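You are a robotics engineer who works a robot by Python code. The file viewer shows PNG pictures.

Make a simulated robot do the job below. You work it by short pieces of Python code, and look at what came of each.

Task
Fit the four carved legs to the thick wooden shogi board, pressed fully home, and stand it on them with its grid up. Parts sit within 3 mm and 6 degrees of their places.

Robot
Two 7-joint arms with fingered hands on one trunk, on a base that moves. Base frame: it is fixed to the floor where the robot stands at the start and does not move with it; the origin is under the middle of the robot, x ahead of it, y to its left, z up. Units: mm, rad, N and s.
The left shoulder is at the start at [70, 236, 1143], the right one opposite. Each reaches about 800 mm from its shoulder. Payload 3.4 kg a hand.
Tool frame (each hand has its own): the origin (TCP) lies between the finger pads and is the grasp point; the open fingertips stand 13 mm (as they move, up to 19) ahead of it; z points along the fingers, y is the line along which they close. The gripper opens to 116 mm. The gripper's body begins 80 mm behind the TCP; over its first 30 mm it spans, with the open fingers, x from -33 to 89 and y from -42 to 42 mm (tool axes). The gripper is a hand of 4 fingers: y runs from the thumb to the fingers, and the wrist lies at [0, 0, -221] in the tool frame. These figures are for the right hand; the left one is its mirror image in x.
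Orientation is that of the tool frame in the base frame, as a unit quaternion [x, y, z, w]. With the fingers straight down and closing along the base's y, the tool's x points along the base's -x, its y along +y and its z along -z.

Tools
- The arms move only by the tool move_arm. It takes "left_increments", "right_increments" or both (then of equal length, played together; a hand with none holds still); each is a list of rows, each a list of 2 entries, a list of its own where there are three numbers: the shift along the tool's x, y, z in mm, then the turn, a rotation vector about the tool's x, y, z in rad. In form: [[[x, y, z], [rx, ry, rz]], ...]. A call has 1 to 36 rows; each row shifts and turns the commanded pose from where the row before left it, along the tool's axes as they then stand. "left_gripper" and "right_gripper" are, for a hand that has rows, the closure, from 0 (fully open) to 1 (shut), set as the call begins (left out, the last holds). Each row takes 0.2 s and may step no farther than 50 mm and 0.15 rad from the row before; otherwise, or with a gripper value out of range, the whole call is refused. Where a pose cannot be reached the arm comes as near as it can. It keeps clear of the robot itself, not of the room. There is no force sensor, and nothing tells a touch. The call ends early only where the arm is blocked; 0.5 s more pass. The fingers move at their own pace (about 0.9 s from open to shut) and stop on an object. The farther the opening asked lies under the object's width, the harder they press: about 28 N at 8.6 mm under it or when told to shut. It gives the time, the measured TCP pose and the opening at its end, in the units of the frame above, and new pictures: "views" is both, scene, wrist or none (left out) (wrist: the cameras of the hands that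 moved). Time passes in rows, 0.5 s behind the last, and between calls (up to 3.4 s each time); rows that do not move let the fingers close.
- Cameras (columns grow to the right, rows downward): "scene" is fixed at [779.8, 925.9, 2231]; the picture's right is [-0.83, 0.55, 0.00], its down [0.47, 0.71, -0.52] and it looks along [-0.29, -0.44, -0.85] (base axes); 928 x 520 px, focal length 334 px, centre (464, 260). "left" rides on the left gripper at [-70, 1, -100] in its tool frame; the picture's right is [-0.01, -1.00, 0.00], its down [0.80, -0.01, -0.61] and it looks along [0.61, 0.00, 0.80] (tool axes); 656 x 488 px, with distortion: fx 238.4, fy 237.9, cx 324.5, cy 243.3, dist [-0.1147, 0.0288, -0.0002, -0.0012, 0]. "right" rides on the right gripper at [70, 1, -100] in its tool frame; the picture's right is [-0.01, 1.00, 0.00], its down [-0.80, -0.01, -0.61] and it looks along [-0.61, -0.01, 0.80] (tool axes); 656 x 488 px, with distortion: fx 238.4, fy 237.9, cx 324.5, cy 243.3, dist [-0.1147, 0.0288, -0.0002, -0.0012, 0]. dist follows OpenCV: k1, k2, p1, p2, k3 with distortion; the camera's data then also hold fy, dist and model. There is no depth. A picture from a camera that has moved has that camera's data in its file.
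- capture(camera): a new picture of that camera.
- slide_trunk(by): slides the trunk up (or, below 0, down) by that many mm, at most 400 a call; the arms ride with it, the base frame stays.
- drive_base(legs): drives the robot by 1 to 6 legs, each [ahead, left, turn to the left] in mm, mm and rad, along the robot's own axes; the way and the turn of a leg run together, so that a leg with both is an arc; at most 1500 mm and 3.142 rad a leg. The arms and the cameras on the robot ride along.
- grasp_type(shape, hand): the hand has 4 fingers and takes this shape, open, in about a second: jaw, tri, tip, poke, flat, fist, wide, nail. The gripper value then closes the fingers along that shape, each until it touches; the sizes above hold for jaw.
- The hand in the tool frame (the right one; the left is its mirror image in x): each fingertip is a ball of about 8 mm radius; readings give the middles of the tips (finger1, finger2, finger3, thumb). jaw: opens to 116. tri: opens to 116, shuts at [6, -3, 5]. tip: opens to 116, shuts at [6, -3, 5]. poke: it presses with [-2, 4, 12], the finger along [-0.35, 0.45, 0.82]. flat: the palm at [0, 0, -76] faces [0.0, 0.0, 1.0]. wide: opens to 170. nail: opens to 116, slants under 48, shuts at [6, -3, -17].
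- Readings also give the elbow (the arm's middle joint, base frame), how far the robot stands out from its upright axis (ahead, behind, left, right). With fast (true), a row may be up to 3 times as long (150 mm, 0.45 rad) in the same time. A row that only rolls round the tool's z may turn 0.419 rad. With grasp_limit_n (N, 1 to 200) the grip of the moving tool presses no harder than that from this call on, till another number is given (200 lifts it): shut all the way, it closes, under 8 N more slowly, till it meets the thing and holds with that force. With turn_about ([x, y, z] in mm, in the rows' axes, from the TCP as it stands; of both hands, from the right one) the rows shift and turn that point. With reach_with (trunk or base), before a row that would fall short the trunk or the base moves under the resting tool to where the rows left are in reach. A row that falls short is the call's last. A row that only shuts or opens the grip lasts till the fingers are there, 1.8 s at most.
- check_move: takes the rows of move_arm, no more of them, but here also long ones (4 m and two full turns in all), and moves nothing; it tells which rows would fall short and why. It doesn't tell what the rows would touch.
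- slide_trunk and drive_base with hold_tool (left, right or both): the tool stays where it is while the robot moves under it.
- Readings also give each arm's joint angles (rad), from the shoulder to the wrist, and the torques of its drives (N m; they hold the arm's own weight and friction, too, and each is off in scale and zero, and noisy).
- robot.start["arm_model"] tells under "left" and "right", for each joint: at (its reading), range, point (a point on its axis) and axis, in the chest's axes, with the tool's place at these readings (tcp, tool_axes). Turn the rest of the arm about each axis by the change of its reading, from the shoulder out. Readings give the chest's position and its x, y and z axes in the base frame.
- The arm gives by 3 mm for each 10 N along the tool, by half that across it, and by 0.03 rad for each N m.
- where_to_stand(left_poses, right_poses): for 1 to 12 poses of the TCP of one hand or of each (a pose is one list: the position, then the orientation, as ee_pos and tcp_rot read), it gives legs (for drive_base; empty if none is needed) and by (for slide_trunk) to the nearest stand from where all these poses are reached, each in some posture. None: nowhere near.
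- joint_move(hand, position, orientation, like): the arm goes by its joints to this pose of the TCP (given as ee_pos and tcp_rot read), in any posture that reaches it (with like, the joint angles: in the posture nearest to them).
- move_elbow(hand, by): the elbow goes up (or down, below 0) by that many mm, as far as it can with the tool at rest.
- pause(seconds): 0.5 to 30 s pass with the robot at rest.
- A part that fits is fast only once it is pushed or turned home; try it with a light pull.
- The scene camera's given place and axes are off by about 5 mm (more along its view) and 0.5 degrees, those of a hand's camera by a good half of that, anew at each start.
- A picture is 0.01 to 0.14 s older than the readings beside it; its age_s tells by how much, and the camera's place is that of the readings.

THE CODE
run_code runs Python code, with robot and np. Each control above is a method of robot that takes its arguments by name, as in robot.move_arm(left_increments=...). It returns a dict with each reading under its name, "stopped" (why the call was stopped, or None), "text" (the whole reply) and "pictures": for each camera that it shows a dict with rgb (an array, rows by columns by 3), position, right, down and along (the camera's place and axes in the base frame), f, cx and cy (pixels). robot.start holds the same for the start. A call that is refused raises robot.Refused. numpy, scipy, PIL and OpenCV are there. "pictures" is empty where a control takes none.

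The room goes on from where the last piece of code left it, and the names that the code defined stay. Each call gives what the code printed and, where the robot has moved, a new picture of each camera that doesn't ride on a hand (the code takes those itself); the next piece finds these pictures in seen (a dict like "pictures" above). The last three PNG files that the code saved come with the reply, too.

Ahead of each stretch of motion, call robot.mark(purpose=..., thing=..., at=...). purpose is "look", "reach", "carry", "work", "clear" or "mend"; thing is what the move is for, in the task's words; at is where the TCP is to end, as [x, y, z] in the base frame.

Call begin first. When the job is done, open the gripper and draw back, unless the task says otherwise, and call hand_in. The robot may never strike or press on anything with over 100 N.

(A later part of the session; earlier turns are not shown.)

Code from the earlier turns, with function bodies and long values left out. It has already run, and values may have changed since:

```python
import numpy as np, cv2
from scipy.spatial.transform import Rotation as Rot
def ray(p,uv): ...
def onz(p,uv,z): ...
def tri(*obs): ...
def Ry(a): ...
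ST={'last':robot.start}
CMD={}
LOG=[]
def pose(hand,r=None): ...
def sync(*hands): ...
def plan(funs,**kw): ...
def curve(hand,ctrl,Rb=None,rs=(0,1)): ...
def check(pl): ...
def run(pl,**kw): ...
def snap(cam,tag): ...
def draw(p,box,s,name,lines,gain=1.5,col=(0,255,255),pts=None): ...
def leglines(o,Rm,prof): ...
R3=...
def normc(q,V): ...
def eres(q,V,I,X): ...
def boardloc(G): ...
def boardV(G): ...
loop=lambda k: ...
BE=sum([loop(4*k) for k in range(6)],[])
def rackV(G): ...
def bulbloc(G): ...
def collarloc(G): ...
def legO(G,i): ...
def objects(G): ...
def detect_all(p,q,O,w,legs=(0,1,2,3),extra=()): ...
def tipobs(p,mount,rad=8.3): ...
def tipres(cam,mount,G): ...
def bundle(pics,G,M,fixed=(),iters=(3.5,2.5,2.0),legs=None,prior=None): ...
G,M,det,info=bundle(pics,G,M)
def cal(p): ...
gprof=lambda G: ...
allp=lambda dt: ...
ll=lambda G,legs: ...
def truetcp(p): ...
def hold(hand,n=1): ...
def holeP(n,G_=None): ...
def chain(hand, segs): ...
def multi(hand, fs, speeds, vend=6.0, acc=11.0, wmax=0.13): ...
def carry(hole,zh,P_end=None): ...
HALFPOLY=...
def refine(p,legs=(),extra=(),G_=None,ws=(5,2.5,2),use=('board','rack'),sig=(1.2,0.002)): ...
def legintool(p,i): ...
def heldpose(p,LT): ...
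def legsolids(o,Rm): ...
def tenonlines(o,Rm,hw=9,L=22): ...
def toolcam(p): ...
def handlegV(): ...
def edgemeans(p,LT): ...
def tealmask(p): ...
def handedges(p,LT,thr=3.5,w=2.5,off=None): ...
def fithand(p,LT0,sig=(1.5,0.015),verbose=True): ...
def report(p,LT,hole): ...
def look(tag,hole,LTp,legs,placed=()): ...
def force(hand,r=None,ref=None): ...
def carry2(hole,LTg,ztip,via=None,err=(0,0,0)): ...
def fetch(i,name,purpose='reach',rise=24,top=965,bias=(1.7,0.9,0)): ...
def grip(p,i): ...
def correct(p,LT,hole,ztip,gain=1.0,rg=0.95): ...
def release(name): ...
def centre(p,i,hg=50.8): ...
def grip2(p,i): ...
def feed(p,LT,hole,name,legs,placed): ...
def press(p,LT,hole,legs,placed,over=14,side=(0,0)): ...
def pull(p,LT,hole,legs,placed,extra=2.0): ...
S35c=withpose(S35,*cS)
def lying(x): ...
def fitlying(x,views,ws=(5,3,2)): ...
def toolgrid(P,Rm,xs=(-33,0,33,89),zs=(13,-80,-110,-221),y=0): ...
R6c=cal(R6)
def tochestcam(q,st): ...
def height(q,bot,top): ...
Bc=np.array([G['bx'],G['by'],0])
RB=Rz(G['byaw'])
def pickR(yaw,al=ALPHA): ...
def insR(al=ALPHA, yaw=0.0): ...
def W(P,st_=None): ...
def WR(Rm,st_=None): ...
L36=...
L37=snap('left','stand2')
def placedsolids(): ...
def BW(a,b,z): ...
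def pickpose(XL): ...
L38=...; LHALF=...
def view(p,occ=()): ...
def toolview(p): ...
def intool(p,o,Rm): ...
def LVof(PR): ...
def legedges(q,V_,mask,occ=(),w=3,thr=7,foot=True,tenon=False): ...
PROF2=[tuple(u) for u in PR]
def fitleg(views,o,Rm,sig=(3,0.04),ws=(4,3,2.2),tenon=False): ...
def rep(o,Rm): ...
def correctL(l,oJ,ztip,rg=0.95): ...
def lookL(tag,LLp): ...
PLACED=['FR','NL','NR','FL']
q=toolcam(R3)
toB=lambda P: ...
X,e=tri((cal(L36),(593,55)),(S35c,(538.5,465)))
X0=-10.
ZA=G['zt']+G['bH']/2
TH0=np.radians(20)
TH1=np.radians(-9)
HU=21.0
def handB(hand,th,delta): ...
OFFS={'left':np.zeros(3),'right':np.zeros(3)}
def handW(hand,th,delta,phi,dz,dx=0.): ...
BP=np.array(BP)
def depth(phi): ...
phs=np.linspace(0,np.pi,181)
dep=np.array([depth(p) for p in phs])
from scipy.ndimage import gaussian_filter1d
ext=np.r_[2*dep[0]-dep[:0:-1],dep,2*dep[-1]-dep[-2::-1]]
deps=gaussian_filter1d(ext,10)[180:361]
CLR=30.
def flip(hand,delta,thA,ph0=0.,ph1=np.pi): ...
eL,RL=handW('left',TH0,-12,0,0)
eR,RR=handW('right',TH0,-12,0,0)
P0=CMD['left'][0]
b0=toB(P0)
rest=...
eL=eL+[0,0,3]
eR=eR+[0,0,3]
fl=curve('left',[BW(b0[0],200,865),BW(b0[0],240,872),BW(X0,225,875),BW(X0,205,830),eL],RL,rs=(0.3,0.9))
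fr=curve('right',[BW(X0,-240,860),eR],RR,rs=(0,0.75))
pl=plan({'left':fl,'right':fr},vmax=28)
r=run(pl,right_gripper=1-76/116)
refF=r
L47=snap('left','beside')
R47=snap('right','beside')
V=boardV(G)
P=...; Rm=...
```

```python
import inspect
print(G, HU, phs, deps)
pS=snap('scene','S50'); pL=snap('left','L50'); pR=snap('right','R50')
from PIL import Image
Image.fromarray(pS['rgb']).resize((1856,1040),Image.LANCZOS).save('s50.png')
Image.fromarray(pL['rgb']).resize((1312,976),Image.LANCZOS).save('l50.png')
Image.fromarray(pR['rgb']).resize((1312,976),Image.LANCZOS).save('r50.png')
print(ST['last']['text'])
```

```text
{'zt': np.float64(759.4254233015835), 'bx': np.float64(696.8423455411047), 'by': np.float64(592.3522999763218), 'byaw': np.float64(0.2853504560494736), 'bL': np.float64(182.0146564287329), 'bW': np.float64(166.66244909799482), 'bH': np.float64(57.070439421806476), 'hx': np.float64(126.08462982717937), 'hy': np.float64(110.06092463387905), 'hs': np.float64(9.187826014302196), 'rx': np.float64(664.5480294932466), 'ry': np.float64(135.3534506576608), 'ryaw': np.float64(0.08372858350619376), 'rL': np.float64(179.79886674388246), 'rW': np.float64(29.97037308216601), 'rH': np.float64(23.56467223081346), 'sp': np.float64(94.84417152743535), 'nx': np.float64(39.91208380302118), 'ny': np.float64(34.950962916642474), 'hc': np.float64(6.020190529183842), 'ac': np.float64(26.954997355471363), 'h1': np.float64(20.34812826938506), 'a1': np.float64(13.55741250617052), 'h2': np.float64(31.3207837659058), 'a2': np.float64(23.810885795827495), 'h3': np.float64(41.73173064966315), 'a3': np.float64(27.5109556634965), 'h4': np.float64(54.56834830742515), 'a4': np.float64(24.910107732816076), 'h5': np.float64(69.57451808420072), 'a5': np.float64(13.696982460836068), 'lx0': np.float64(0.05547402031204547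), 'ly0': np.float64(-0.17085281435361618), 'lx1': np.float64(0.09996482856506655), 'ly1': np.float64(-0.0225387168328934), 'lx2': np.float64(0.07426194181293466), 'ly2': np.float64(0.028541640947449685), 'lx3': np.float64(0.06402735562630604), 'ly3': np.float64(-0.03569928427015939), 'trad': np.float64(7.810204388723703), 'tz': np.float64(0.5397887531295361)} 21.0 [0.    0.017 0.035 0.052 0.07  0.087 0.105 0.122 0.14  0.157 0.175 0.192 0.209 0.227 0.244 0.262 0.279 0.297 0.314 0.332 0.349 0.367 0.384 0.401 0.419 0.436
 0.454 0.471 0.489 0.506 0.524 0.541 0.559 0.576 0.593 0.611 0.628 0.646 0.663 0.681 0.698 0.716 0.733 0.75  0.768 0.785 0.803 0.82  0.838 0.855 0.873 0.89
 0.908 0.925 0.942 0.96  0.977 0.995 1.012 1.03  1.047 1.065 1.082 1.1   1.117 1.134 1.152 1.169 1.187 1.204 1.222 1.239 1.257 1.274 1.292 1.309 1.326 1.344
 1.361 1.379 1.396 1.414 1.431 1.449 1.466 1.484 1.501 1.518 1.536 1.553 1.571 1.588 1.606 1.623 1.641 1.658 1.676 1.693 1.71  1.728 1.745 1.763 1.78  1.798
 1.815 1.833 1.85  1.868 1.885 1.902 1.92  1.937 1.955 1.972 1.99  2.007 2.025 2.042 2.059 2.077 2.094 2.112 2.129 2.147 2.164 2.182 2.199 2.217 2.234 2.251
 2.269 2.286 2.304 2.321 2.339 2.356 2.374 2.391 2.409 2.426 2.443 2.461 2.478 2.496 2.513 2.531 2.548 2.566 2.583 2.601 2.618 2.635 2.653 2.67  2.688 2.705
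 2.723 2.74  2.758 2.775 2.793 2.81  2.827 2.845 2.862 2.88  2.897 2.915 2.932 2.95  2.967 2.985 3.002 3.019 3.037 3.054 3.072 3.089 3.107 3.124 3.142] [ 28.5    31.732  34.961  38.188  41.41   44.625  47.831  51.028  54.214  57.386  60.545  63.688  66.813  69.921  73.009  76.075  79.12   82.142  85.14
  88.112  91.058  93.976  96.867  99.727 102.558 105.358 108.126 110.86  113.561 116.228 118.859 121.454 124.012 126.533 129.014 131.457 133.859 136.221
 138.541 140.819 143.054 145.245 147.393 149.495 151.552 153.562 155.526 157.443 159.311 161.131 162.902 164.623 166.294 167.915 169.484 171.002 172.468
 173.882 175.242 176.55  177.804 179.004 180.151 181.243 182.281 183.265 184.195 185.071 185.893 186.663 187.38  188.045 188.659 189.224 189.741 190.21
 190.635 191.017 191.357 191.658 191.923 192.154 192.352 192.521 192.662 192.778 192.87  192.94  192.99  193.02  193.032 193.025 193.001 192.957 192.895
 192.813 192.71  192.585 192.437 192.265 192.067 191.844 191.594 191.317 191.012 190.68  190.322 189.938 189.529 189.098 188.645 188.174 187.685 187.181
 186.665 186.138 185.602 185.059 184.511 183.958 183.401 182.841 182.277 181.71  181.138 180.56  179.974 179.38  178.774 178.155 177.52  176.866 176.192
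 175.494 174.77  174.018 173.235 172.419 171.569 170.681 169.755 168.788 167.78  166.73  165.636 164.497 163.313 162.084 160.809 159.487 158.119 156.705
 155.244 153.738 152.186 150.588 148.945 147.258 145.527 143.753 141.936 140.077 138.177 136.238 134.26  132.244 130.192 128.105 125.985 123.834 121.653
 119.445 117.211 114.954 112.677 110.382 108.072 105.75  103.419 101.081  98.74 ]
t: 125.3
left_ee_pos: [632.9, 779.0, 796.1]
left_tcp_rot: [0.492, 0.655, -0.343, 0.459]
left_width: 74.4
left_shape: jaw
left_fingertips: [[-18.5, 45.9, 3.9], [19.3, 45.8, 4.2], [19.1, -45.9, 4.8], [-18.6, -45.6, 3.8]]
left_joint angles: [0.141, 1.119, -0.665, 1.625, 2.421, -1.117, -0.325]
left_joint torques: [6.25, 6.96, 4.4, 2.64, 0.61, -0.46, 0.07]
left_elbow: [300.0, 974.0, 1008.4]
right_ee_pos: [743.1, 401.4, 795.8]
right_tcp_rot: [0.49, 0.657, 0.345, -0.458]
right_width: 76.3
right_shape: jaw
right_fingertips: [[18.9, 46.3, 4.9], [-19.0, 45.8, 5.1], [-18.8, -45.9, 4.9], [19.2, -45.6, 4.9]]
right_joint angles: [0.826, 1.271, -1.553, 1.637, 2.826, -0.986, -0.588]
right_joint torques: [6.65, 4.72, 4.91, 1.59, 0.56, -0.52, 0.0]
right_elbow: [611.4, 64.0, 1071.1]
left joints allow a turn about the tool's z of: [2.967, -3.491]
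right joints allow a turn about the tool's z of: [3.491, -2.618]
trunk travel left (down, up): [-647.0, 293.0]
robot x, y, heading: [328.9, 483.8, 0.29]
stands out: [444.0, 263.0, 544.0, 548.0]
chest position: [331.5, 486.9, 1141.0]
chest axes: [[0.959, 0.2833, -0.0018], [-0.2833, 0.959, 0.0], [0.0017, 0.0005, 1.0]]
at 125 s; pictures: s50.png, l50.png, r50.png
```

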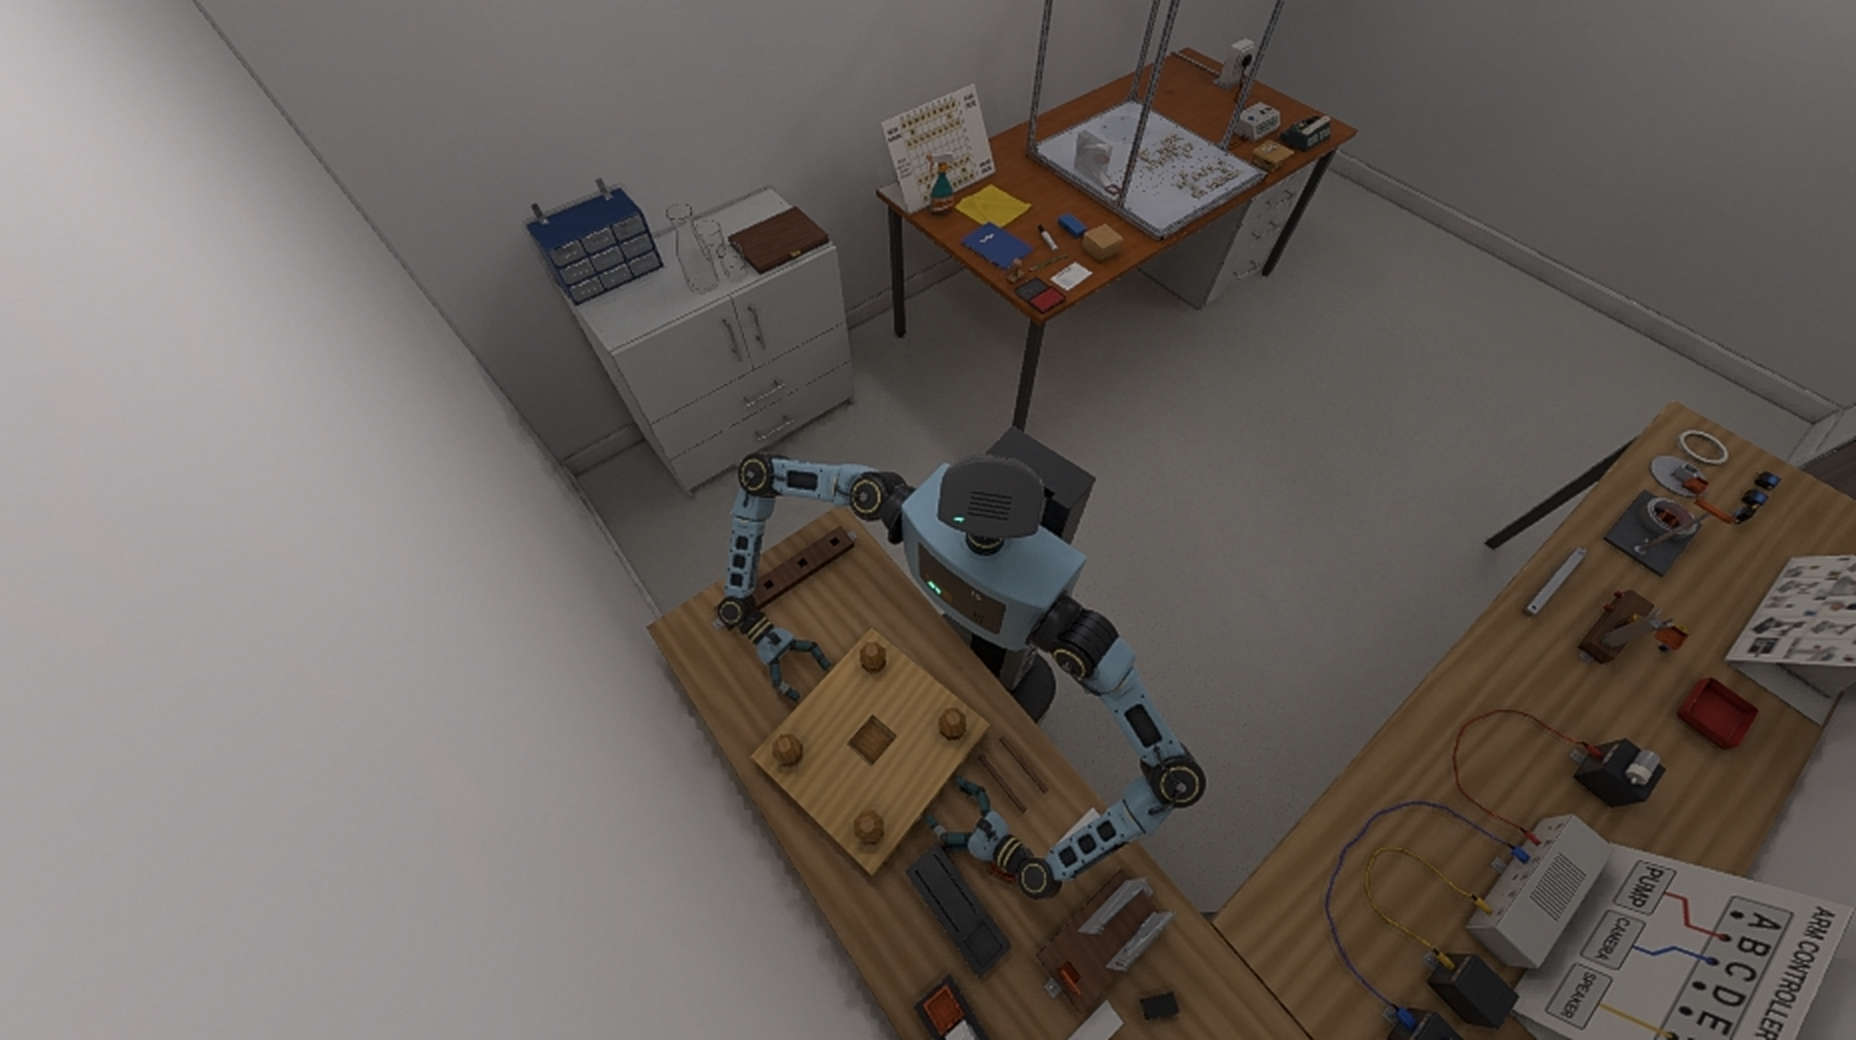

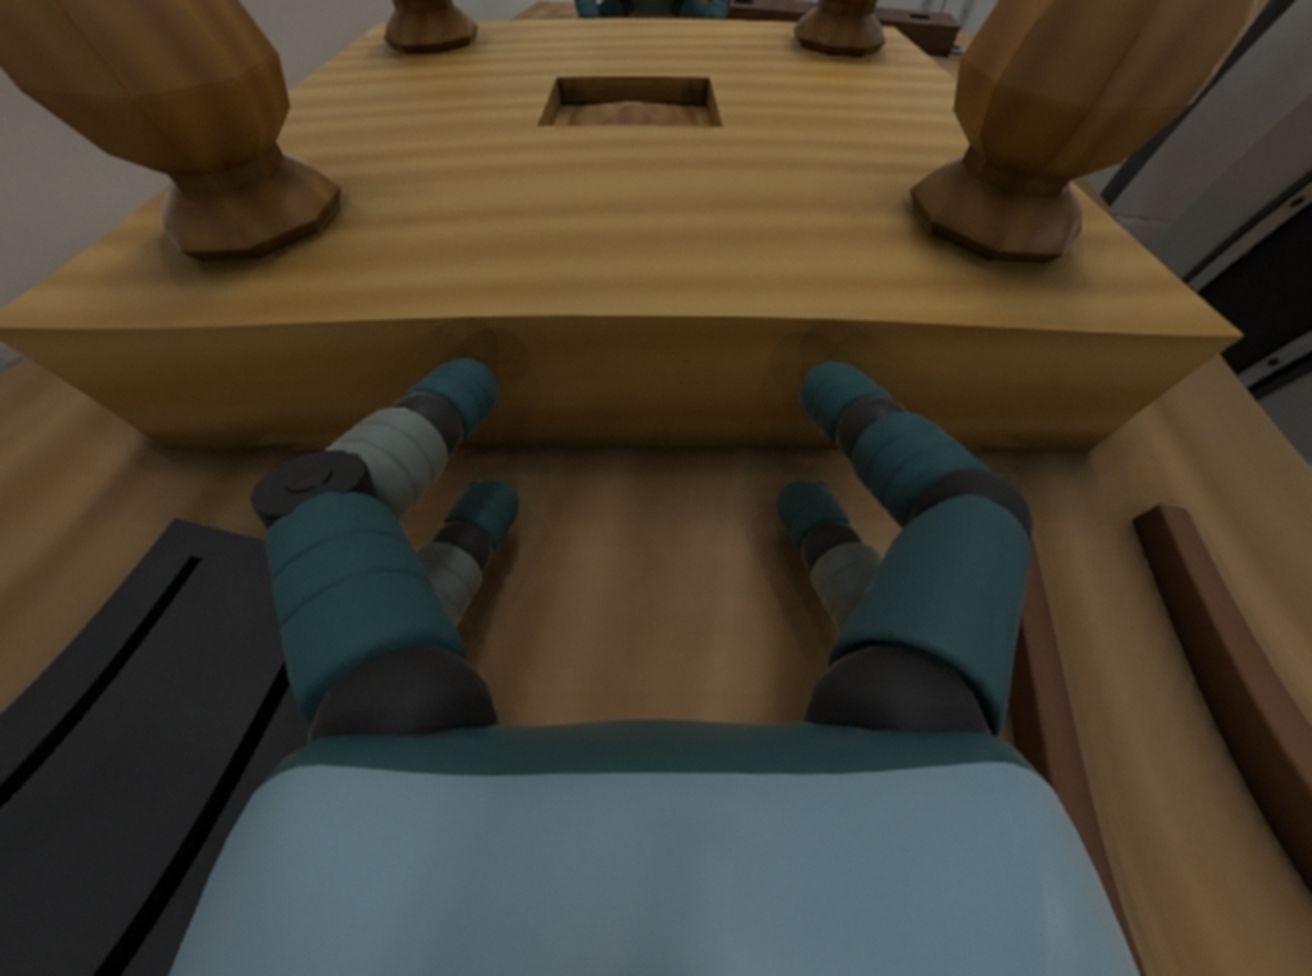

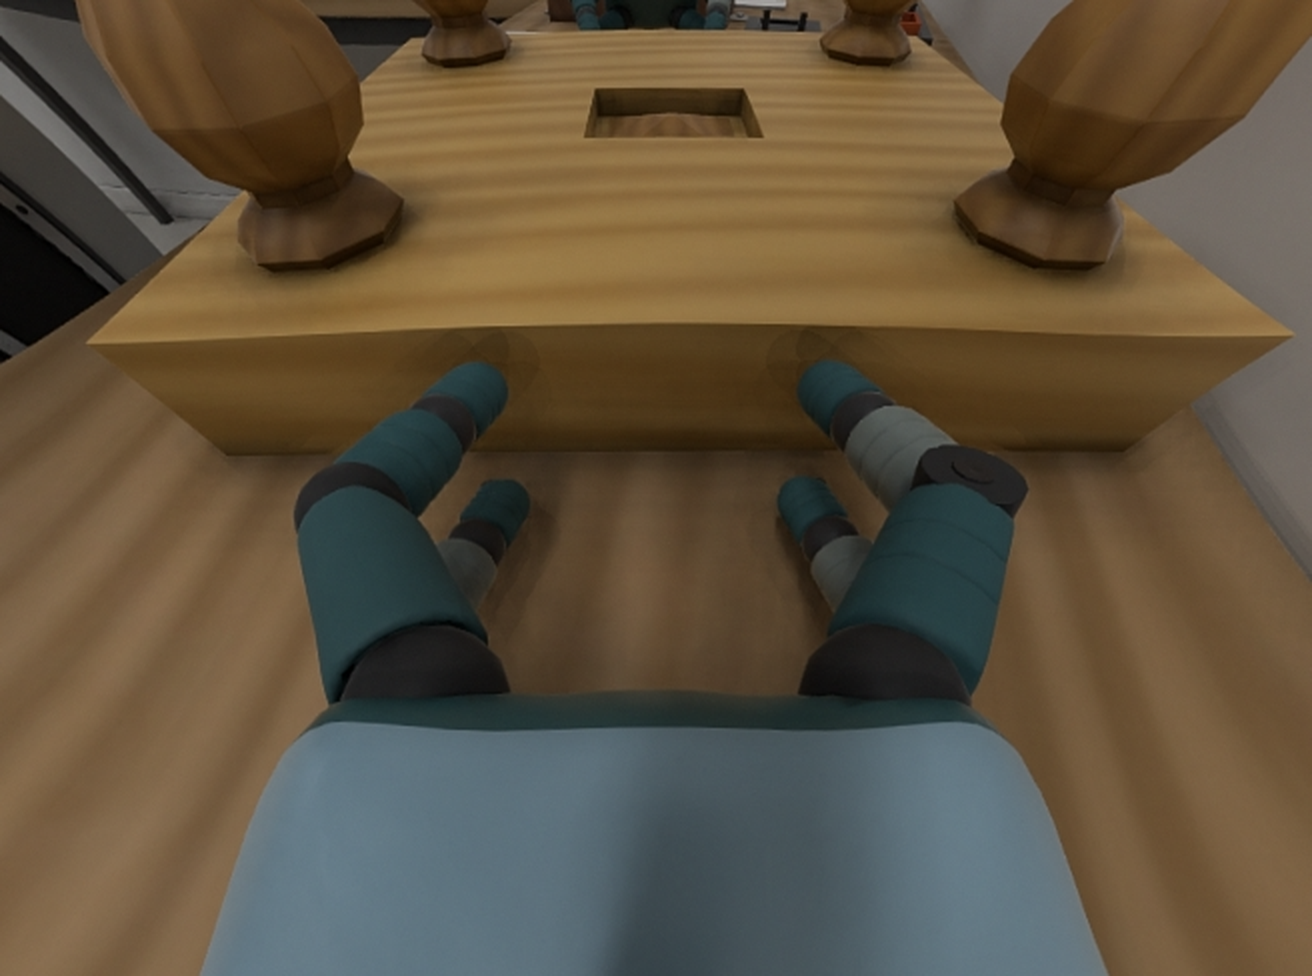

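```python
OFFS['left']=RB@np.array([-1.3,-1.4,1.8]); OFFS['right']=RB@np.array([0.7,0.6,0.5])
def seg(h,a,b):
    P0,R0=a; P1,R1=b; rv=Rot.from_matrix(R0.T@R1).as_rotvec()
    return lambda s:(P0+s*(P1-P0),R0@Rot.from_rotvec(s*rv).as_matrix())
H2=('left','right')
ds=[-9,-4,1,5,9,12,14]
pl={h:[handW(h,TH0,d,0,dz) for d,dz in zip(ds,[1.5,0.3,0,0,0,0,0])] for h in H2}
for h in H2: print(h,[np.round(toB(p[0]),1) for p in pl[h]][-1], toB(CMD[h][0]).round(1))
robot.mark(purpose='reach',thing='shogi board',at=[float(v) for v in pl['right'][-1][0]])
r=run(pl)
for h in H2:
    print(h,'F(board frame)',(RB.T@force(h,ref=refF)).round(1),'err',(RB.T@(pose(h)[0]-CMD[h][0])).round(1),'rot',Rot.from_matrix(RB.T@pose(h)[1]@CMD[h][1].T@RB).as_rotvec().round(3),r[h+'_fingertips'],r[h+'_width'])
pL=snap('left','L51'); pR=snap('right','R51')
Image.fromarray(pL['rgb']).resize((1312,976),Image.LANCZOS).save('l51.png')
Image.fromarray(pR['rgb']).resize((1312,976),Image.LANCZOS).save('r51.png')
```

```text
left [-11.3 169.7 794.3] [-10.  197.1 795.5]
right [  -9.3 -170.5  793. ] [ -10.  -197.1  795.5]
t 127.2 stopped None
 left pos [636.3 768.9 795.6] err [-1.9 16.9  1.3] rot err [-0.013 -0.001  0.003] w 77.1 q [ 0.14  1.1  -0.67  1.64  2.41 -1.09 -0.3 ]
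 right pos [740.5 412.6 795.4] err [  4.6 -13.5   2.4] rot err [ 0.004  0.007 -0.002] w 74.0 q [ 0.65  1.24 -1.34  1.64  2.75 -0.98 -0.52]
left F(board frame) [  0.8 -43.4   1.9] err [ 2.9 16.7  1.3] rot [-0.013  0.003  0.003] [[-19.7, 44.9, 4.7], [19.3, 45.8, 4.2], [19.1, -45.9, 4.8], [-18.0, -46.2, 5.3]] 77.1
right F(board frame) [-0.6 37.2  2.4] err [  0.6 -14.3   2.4] rot [ 0.006  0.005 -0.002] [[19.6, 44.9, 3.9], [-19.0, 45.8, 5.1], [-18.8, -45.9, 4.9], [17.5, -45.7, 4.7]] 74.0
at 127 s; pictures: scene, l51.png, r51.png
```

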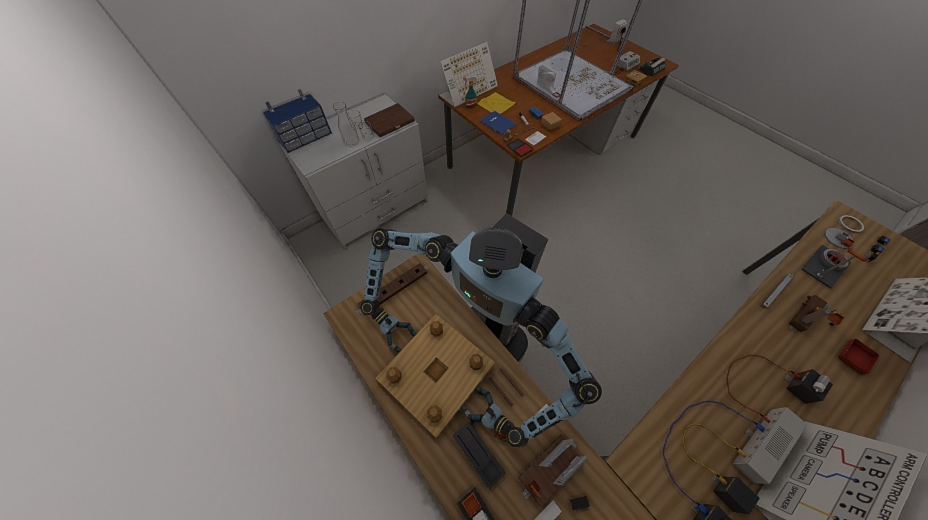

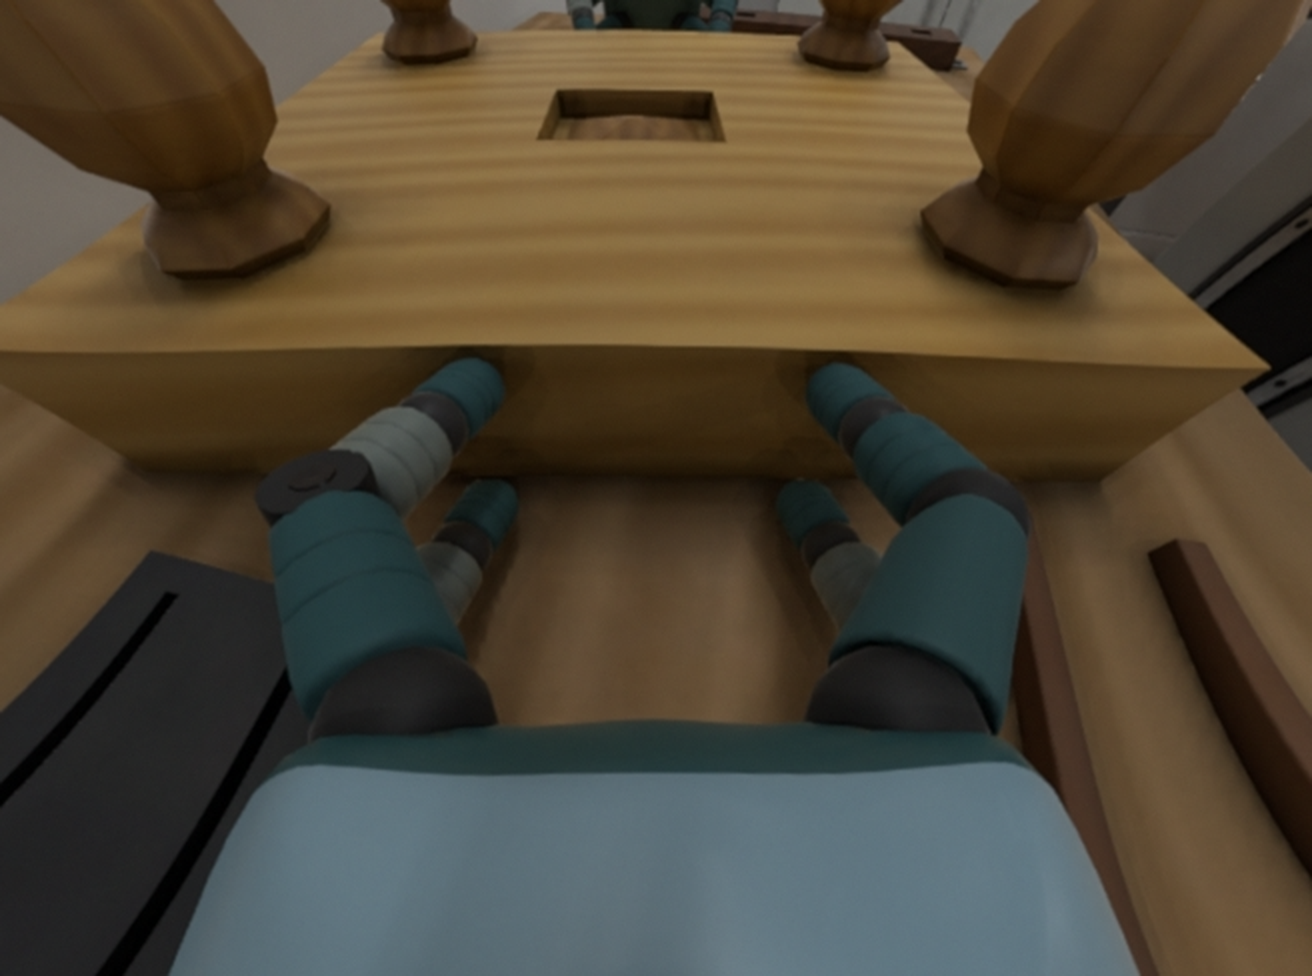

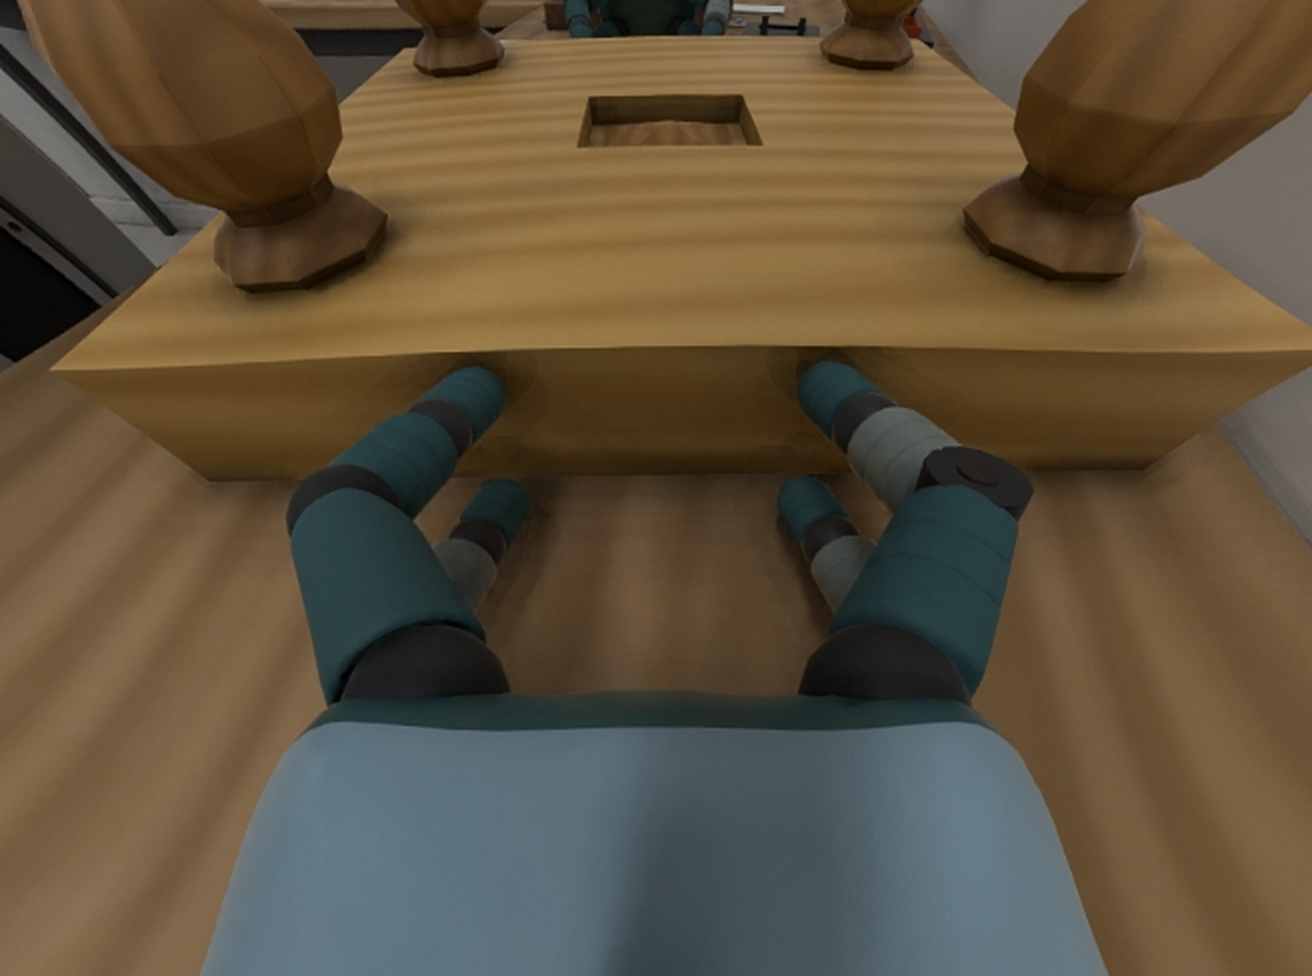

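```python
pL['poly']=LHALF; pR['poly']=HALFPOLY
for h,p in (('left',pL),('right',pR)):
    dt=refine(p,extra=placedsolids(),use=('board',))
    P,Rt=truetcp(p)
    tips=P+p['tips']@Rt.T
    print(h,'true-cmd',(RB.T@(P-CMD[h][0])).round(1),'rot',Rot.from_matrix(RB.T@Rt@CMD[h][1].T@RB).as_rotvec().round(3))
    print((np.array([toB(t) for t in tips])-[0,0,G['zt']]).round(1))
```

```text
L51 left d [-0.314 -0.055 -1.138  0.    -0.     0.   ] sd [0.127 0.092 0.068 0.    0.    0.001] {'board': (187, 0.16)}
left true-cmd [ 2.7 17.2 -0.5] rot [-0.013  0.002  0.003]
[[ 36.4 176.1  51.4]
 [ 37.2 189.5  14.7]
 [-54.5 188.6  14.9]
 [-54.7 175.9  49.8]]
R51 right d [ 0.603 -1.218 -1.326  0.001  0.    -0.   ] sd [0.112 0.056 0.03  0.    0.    0.   ] {'board': (212, 0.13)}
right true-cmd [  0.4 -15.7   0.1] rot [ 0.008  0.004 -0.002]
[[  36.1 -176.1   50.7]
 [  36.8 -187.9   13.9]
 [ -54.9 -187.7   14.6]
 [ -54.5 -175.8   48.8]]
at 127 s; pictures: none, as the robot has not moved
```

```python
DEL=18.
steps=[(TH0,16.5,0),(TH0,DEL,0),(TH0,DEL,0.5),(TH0,DEL,3),(TH0,DEL,7),(TH0*0.93,DEL,12),(TH0*0.82,DEL,18),(TH0*0.68,DEL,24),(TH0*0.56,DEL,28),(TH0*0.5,DEL,30)]
pl={h:[handW(h,th,d,0,dz) for th,d,dz in steps] for h in H2}
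robot.mark(purpose='carry',thing='shogi board',at=[float(v) for v in pl['right'][-1][0]])
r=run(pl)
def rep(r=None):
    r=r or ST['last']
    for h in H2:
        print(h,'F',(RB.T@force(h,ref=refF)).round(1),'err',(RB.T@(pose(h)[0]-CMD[h][0])).round(1),'rot',Rot.from_matrix(RB.T@pose(h)[1]@CMD[h][1].T@RB).as_rotvec().round(3),r[h+'_fingertips'],r[h+'_width'],r[h+'_joint torques'])
rep()
pL=snap('left','L52'); pR=snap('right','R52')
Image.fromarray(pL['rgb']).resize((1312,976),Image.LANCZOS).save('l52.png')
Image.fromarray(pR['rgb']).resize((1312,976),Image.LANCZOS).save('r52.png')
```

```text
t 128.2 stopped stopped in row 3 (left hand): the arm was blocked; the commanded pose is now the measured one
 left pos [635.3 769.6 794.6] err [ -4.9  24.3 -27. ] rot err [ 0.148  0.045 -0.003] w 80.5 q [ 0.14  1.1  -0.66  1.64  2.41 -1.11 -0.31]
 right pos [740.9 411.1 794.7] err [  7.  -21.7 -25.6] rot err [-0.156 -0.041  0.002] w 80.9 q [ 0.64  1.24 -1.34  1.63  2.75 -1.   -0.53]
t: 128.2
left_ee_pos: [635.3, 769.6, 794.6]
left_tcp_rot: [0.488, 0.651, -0.35, 0.465]
left_width: 80.5
left_shape: jaw
left_fingertips: [[-19.5, 49.1, 5.6], [19.3, 45.8, 4.2], [19.1, -45.9, 4.8], [-19.6, -46.0, 5.6]]
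left_joint angles: [0.136, 1.096, -0.66, 1.635, 2.414, -1.108, -0.311]
left_joint torques: [6.94, 5.59, 4.49, 4.82, 1.27, -0.02, 0.19]
left_elbow: [304.7, 970.5, 1006.1]
right_ee_pos: [740.9, 411.1, 794.7]
right_tcp_rot: [0.489, 0.652, 0.345, -0.465]
right_width: 80.9
right_shape: jaw
right_fingertips: [[19.3, 46.5, 5.6], [-19.0, 45.8, 5.1], [-18.8, -45.9, 4.9], [18.7, -45.7, 6.4]]
right_joint angles: [0.642, 1.239, -1.335, 1.632, 2.751, -0.995, -0.527]
right_joint torques: [7.7, 4.45, 5.58, 3.64, 1.04, -0.63, 0.1]
right_elbow: [604.3, 63.5, 1050.7]
left joints allow a turn about the tool's z of: [2.967, -3.491]
right joints allow a turn about the tool's z of: [3.491, -2.618]
trunk travel left (down, up): [-647.0, 293.0]
robot x, y, heading: [328.9, 483.7, 0.288]
stands out: [443.0, 263.0, 542.0, 548.0]
chest position: [331.0, 487.4, 1140.9]
chest axes: [[0.9591, 0.2831, -0.0018], [-0.2831, 0.9591, -0.0002], [0.0017, 0.0007, 1.0]]
stopped in row 3 (left hand): the arm was blocked; the commanded pose is now the measured one
left F [ 0.4 -4.3  2. ] err [  2.1  24.7 -27. ] rot [ 0.154  0.002 -0.003] [[-19.5, 49.1, 5.6], [19.3, 45.8, 4.2], [19.1, -45.9, 4.8], [-19.6, -46.0, 5.6]] 80.5 [6.94, 5.59, 4.49, 4.82, 1.27, -0.02, 0.19]
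right F [-1.4  0.9  4.5] err [  0.6 -22.8 -25.6] rot [-0.161  0.005  0.002] [[19.3, 46.5, 5.6], [-19.0, 45.8, 5.1], [-18.8, -45.9, 4.9], [18.7, -45.7, 6.4]] 80.9 [7.7, 4.45, 5.58, 3.64, 1.04, -0.63, 0.1]
at 128 s; pictures: scene, l52.png, r52.png
```

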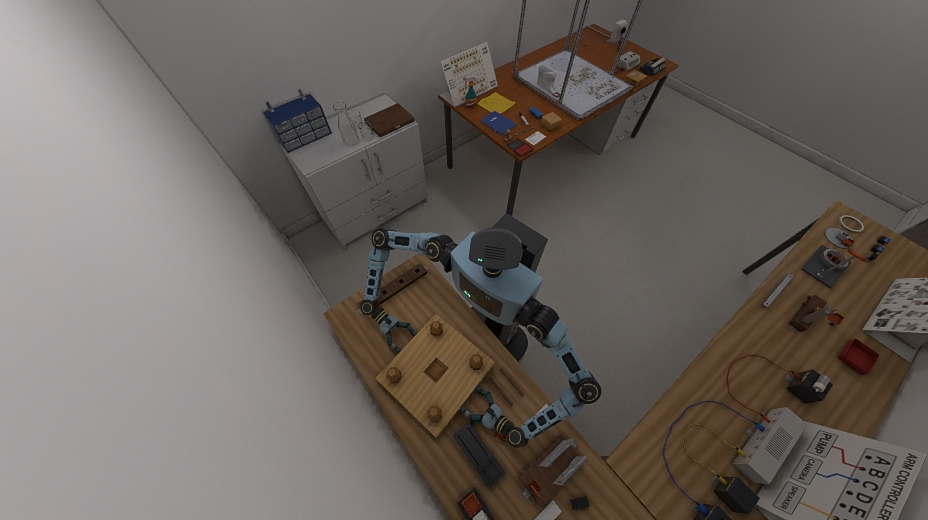

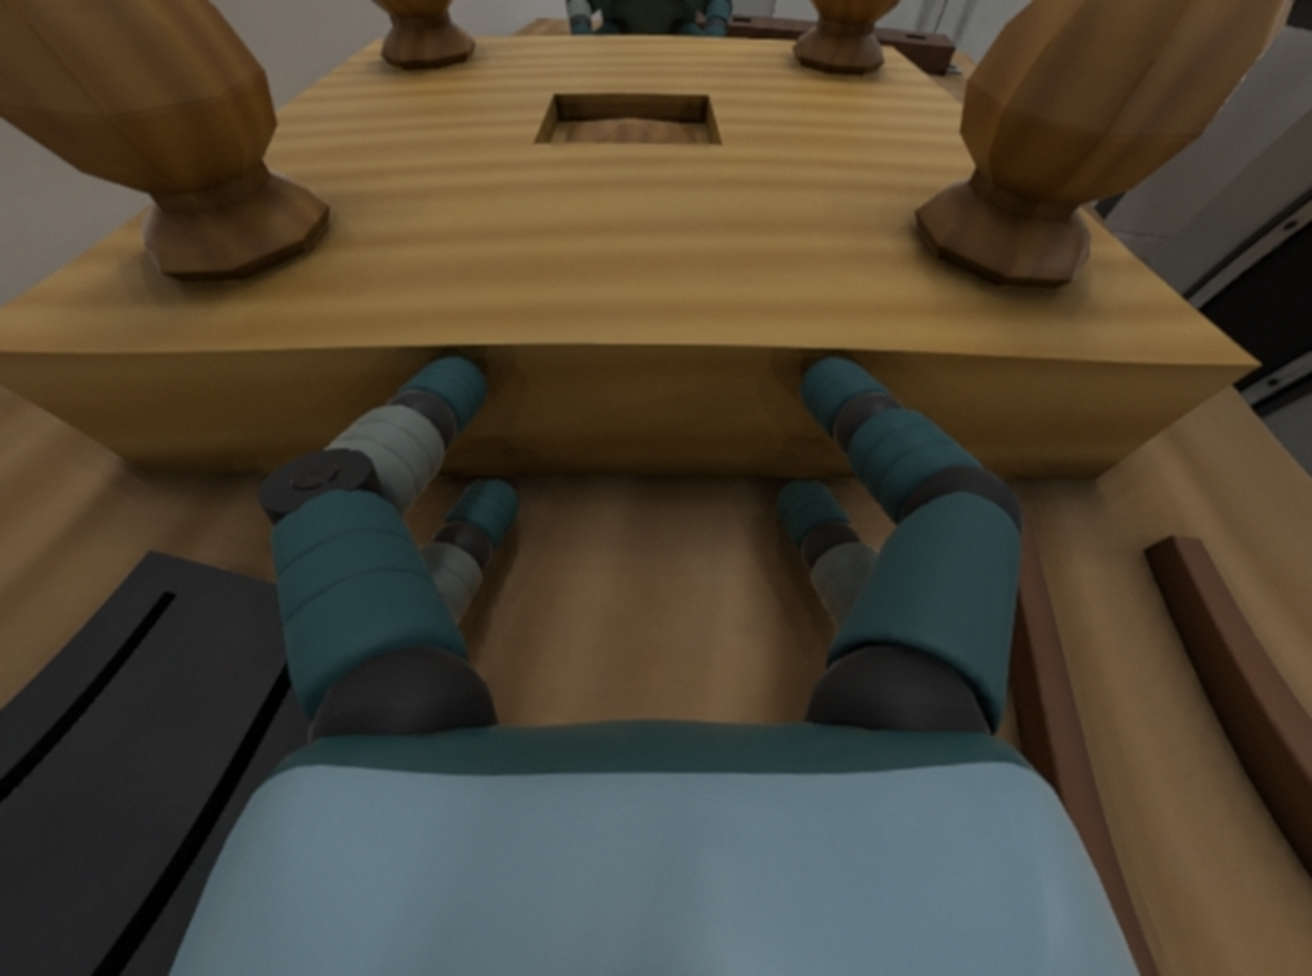

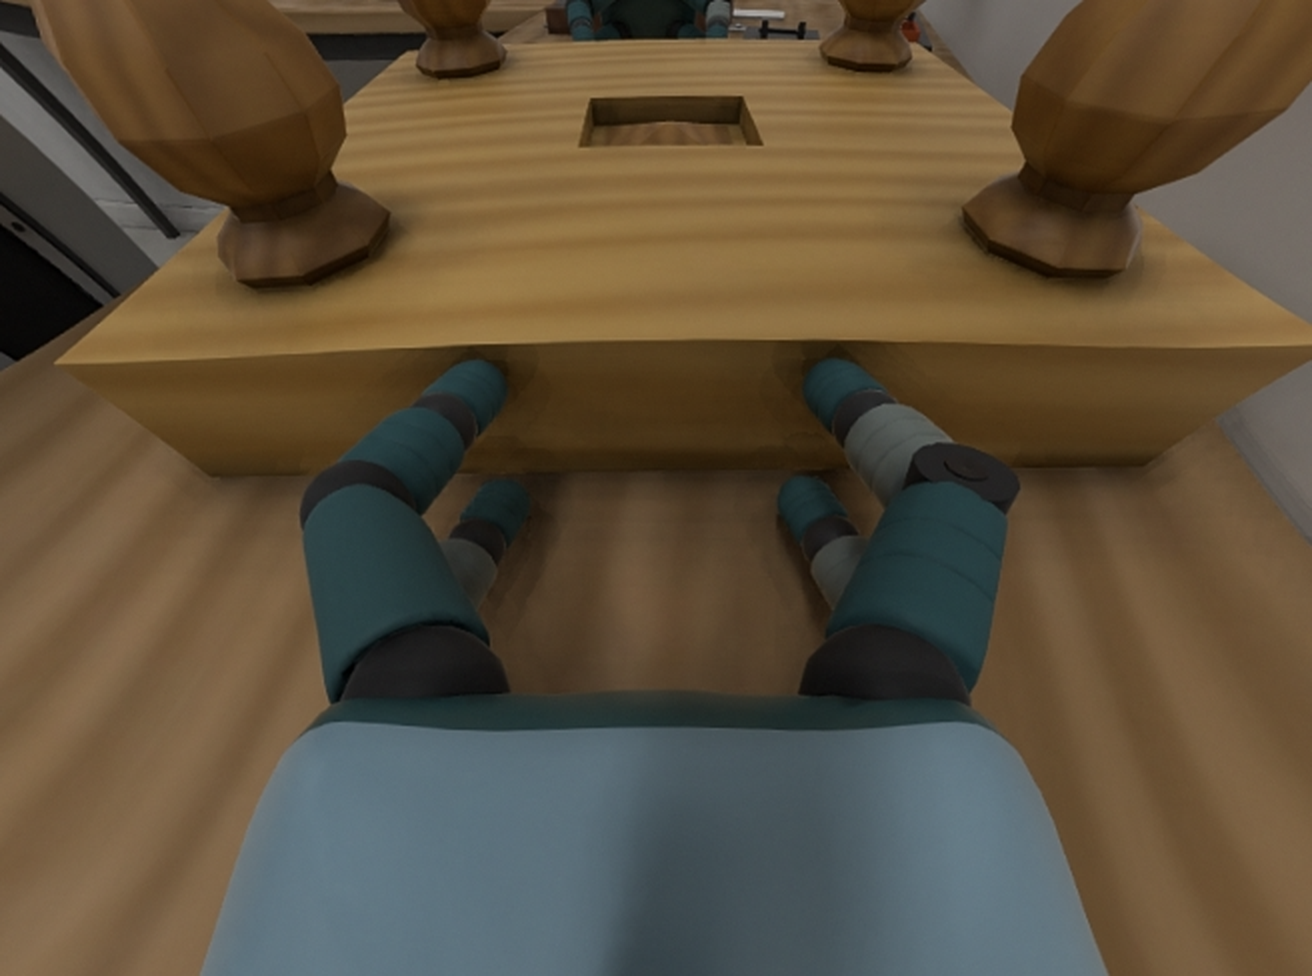

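```python
sync()
import linecache
keys=[k for k in linecache.cache if not k.startswith('/')]
print(keys[-8:],len(keys))
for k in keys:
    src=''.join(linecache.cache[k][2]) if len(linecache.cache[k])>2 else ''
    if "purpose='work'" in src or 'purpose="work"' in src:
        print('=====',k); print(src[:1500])
for r_ in LOG:
    if r_['stopped']: print(r_['t'],r_['stopped'])
```

```text
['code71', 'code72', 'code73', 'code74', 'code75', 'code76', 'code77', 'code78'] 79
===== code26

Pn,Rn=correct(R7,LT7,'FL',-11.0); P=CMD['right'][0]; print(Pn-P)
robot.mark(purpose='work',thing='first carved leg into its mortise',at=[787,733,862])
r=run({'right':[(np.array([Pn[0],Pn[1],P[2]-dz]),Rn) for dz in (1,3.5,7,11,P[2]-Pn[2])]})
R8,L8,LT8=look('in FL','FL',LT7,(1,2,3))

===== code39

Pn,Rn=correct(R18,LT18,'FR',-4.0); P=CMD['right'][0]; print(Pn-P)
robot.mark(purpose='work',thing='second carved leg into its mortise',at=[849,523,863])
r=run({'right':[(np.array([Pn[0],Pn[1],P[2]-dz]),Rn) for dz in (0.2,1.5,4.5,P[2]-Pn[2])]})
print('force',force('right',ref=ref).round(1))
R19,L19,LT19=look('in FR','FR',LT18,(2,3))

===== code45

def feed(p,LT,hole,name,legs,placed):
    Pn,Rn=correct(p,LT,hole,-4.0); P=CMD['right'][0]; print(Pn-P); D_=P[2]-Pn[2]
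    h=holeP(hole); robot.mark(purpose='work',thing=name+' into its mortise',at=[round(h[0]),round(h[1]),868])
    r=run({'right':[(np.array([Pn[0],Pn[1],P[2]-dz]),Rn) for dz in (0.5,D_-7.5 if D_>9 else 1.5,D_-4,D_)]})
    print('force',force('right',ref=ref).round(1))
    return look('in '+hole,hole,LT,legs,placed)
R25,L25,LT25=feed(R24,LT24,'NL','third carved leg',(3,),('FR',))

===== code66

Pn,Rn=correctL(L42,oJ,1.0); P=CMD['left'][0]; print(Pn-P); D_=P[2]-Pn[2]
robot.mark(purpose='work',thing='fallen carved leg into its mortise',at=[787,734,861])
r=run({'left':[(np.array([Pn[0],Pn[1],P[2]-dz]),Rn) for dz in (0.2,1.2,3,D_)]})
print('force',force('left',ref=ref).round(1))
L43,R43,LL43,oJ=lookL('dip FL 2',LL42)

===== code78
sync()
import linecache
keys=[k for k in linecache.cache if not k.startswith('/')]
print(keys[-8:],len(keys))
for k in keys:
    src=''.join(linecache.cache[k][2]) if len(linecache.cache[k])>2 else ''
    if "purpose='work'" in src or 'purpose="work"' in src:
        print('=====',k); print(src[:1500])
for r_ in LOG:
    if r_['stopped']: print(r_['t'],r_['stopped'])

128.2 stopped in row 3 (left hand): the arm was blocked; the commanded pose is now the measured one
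at 128 s; pictures: none, as the robot has not moved
```

```python
pL['poly']=LHALF; pR['poly']=HALFPOLY
TRUE={}
for h,p in (('left',pL),('right',pR)):
    dt=refine(p,extra=placedsolids(),use=('board',))
    P,Rt=truetcp(p); TRUE[h]=(P,Rt)
    tips=P+p['tips']@Rt.T
    Pn,Rn=handW(h,TH0,0,0,0)
    print(h,'true',toB(P).round(1),'reading',toB(pose(h)[0]).round(1),'te',toB(p['te'][0]).round(1),'nominal cmd d=0',toB(Pn).round(1),'rot true vs nominal',Rot.from_matrix(RB.T@Rt@Rn.T@RB).as_rotvec().round(3),'reading vs nominal',Rot.from_matrix(RB.T@pose(h)[1]@Rn.T@RB).as_rotvec().round(3))
    print((np.array([toB(t) for t in tips])-[0,0,G['zt']]).round(1))
r1=LOG[-2]
for h in H2: print(h,'reading under load',toB(pose(h,r1)[0]).round(1))
```

```text
L52 left d [-0.813  0.061 -0.779 -0.    -0.002  0.001] sd [0.144 0.097 0.072 0.    0.    0.001] {'board': (188, 0.16)}
left true [ -9.4 187.8 794.1] reading [ -9.2 187.4 794.6] te [ -8.7 187.5 794.9] nominal cmd d=0 [-11.3 183.7 794.3] rot true vs nominal [-0.021  0.001 -0.001] reading vs nominal [-0.02   0.002 -0.002]
[[ 39.7 176.1  51.3]
 [ 36.3 190.   15. ]
 [-55.4 189.4  15.1]
 [-55.4 176.2  51.5]]
R52 right d [ 0.682 -1.175 -0.406  0.002  0.001 -0.002] sd [0.117 0.059 0.03  0.    0.    0.   ] {'board': (208, 0.11)}
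right true [  -9.2 -187.8  792.5] reading [  -8.7 -186.3  794.7] te [  -9.5 -186.5  792.9] nominal cmd d=0 [  -9.3 -184.5  793. ] rot true vs nominal [ 0.015  0.004 -0.001] reading vs nominal [0.014 0.005 0.002]
[[  37.4 -176.3   49.3]
 [  36.6 -189.3   13.3]
 [ -55.1 -189.3   13.9]
 [ -54.8 -175.6   48.8]]
left reading under load [ -8.4 186.5 795.6]
right reading under load [  -8.7 -184.8  795.4]
at 128 s; pictures: none, as the robot has not moved
```

```python
CMD['left']=(BW(-8.7,186.4,795.0),TRUE['left'][1]); CMD['right']=(BW(-9.5,-185.4,793.3),TRUE['right'][1])
OFFS['left']=RB@np.array([0.3,1.8,1.8]); OFFS['right']=RB@np.array([0.5,0.1,0.5])
steps=[(5,0),(10,0),(14,0),(16.5,0),(17.5,0.1),(17.5,0.3),(17.5,0.5),(17.5,0.7),(17.5,1.0)]
pl={h:[handW(h,TH0,d,0,dz) for d,dz in steps] for h in H2}
for h in H2: print(h,toB(CMD[h][0]).round(1),toB(pl[h][0][0]).round(1),toB(pl[h][-1][0]).round(1))
robot.mark(purpose='mend',thing='shogi board (squeeze it again)',at=[float(v) for v in pl['right'][-1][0]])
r=run(pl); rep()
```

```text
left [ -8.7 186.4 795. ] [ -9.7 181.9 794.3] [ -9.7 169.4 795.3]
right [  -9.5 -185.4  793.3] [  -9.5 -180.   793. ] [  -9.5 -167.5  794. ]
t 130.6 stopped None
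 left pos [636.5 769.  796.6] err [-3.3 16.8  1.3] rot err [-0.004  0.008  0.005] w 68.3 q [ 0.13  1.11 -0.66  1.66  2.4  -1.09 -0.28]
 right pos [743.  411.5 795.2] err [  8.1 -17.4   1.2] rot err [-0.002  0.009 -0.005] w 73.3 q [ 0.59  1.24 -1.26  1.65  2.7  -0.98 -0.48]
left F [ -4.2 -42.6   7.1] err [ 1.5 17.1  1.3] rot [-0.001  0.009  0.005] [[-19.0, 41.7, 4.1], [19.5, 44.7, 5.1], [18.9, -45.6, 6.1], [-16.7, -41.3, 4.2]] 68.3 [6.44, -9.02, 0.44, 19.45, 3.77, -1.51, -0.1]
right F [ 2.4 42.5  4.7] err [  2.9 -19.    1.2] rot [ 0.     0.01  -0.005] [[18.8, 46.2, 3.2], [-18.5, 41.8, 5.1], [-18.9, -41.4, 4.6], [18.2, -48.1, 4.2]] 73.3 [9.47, -14.46, 5.95, 17.03, 3.02, -1.55, -0.49]
at 131 s; pictures: scene
```

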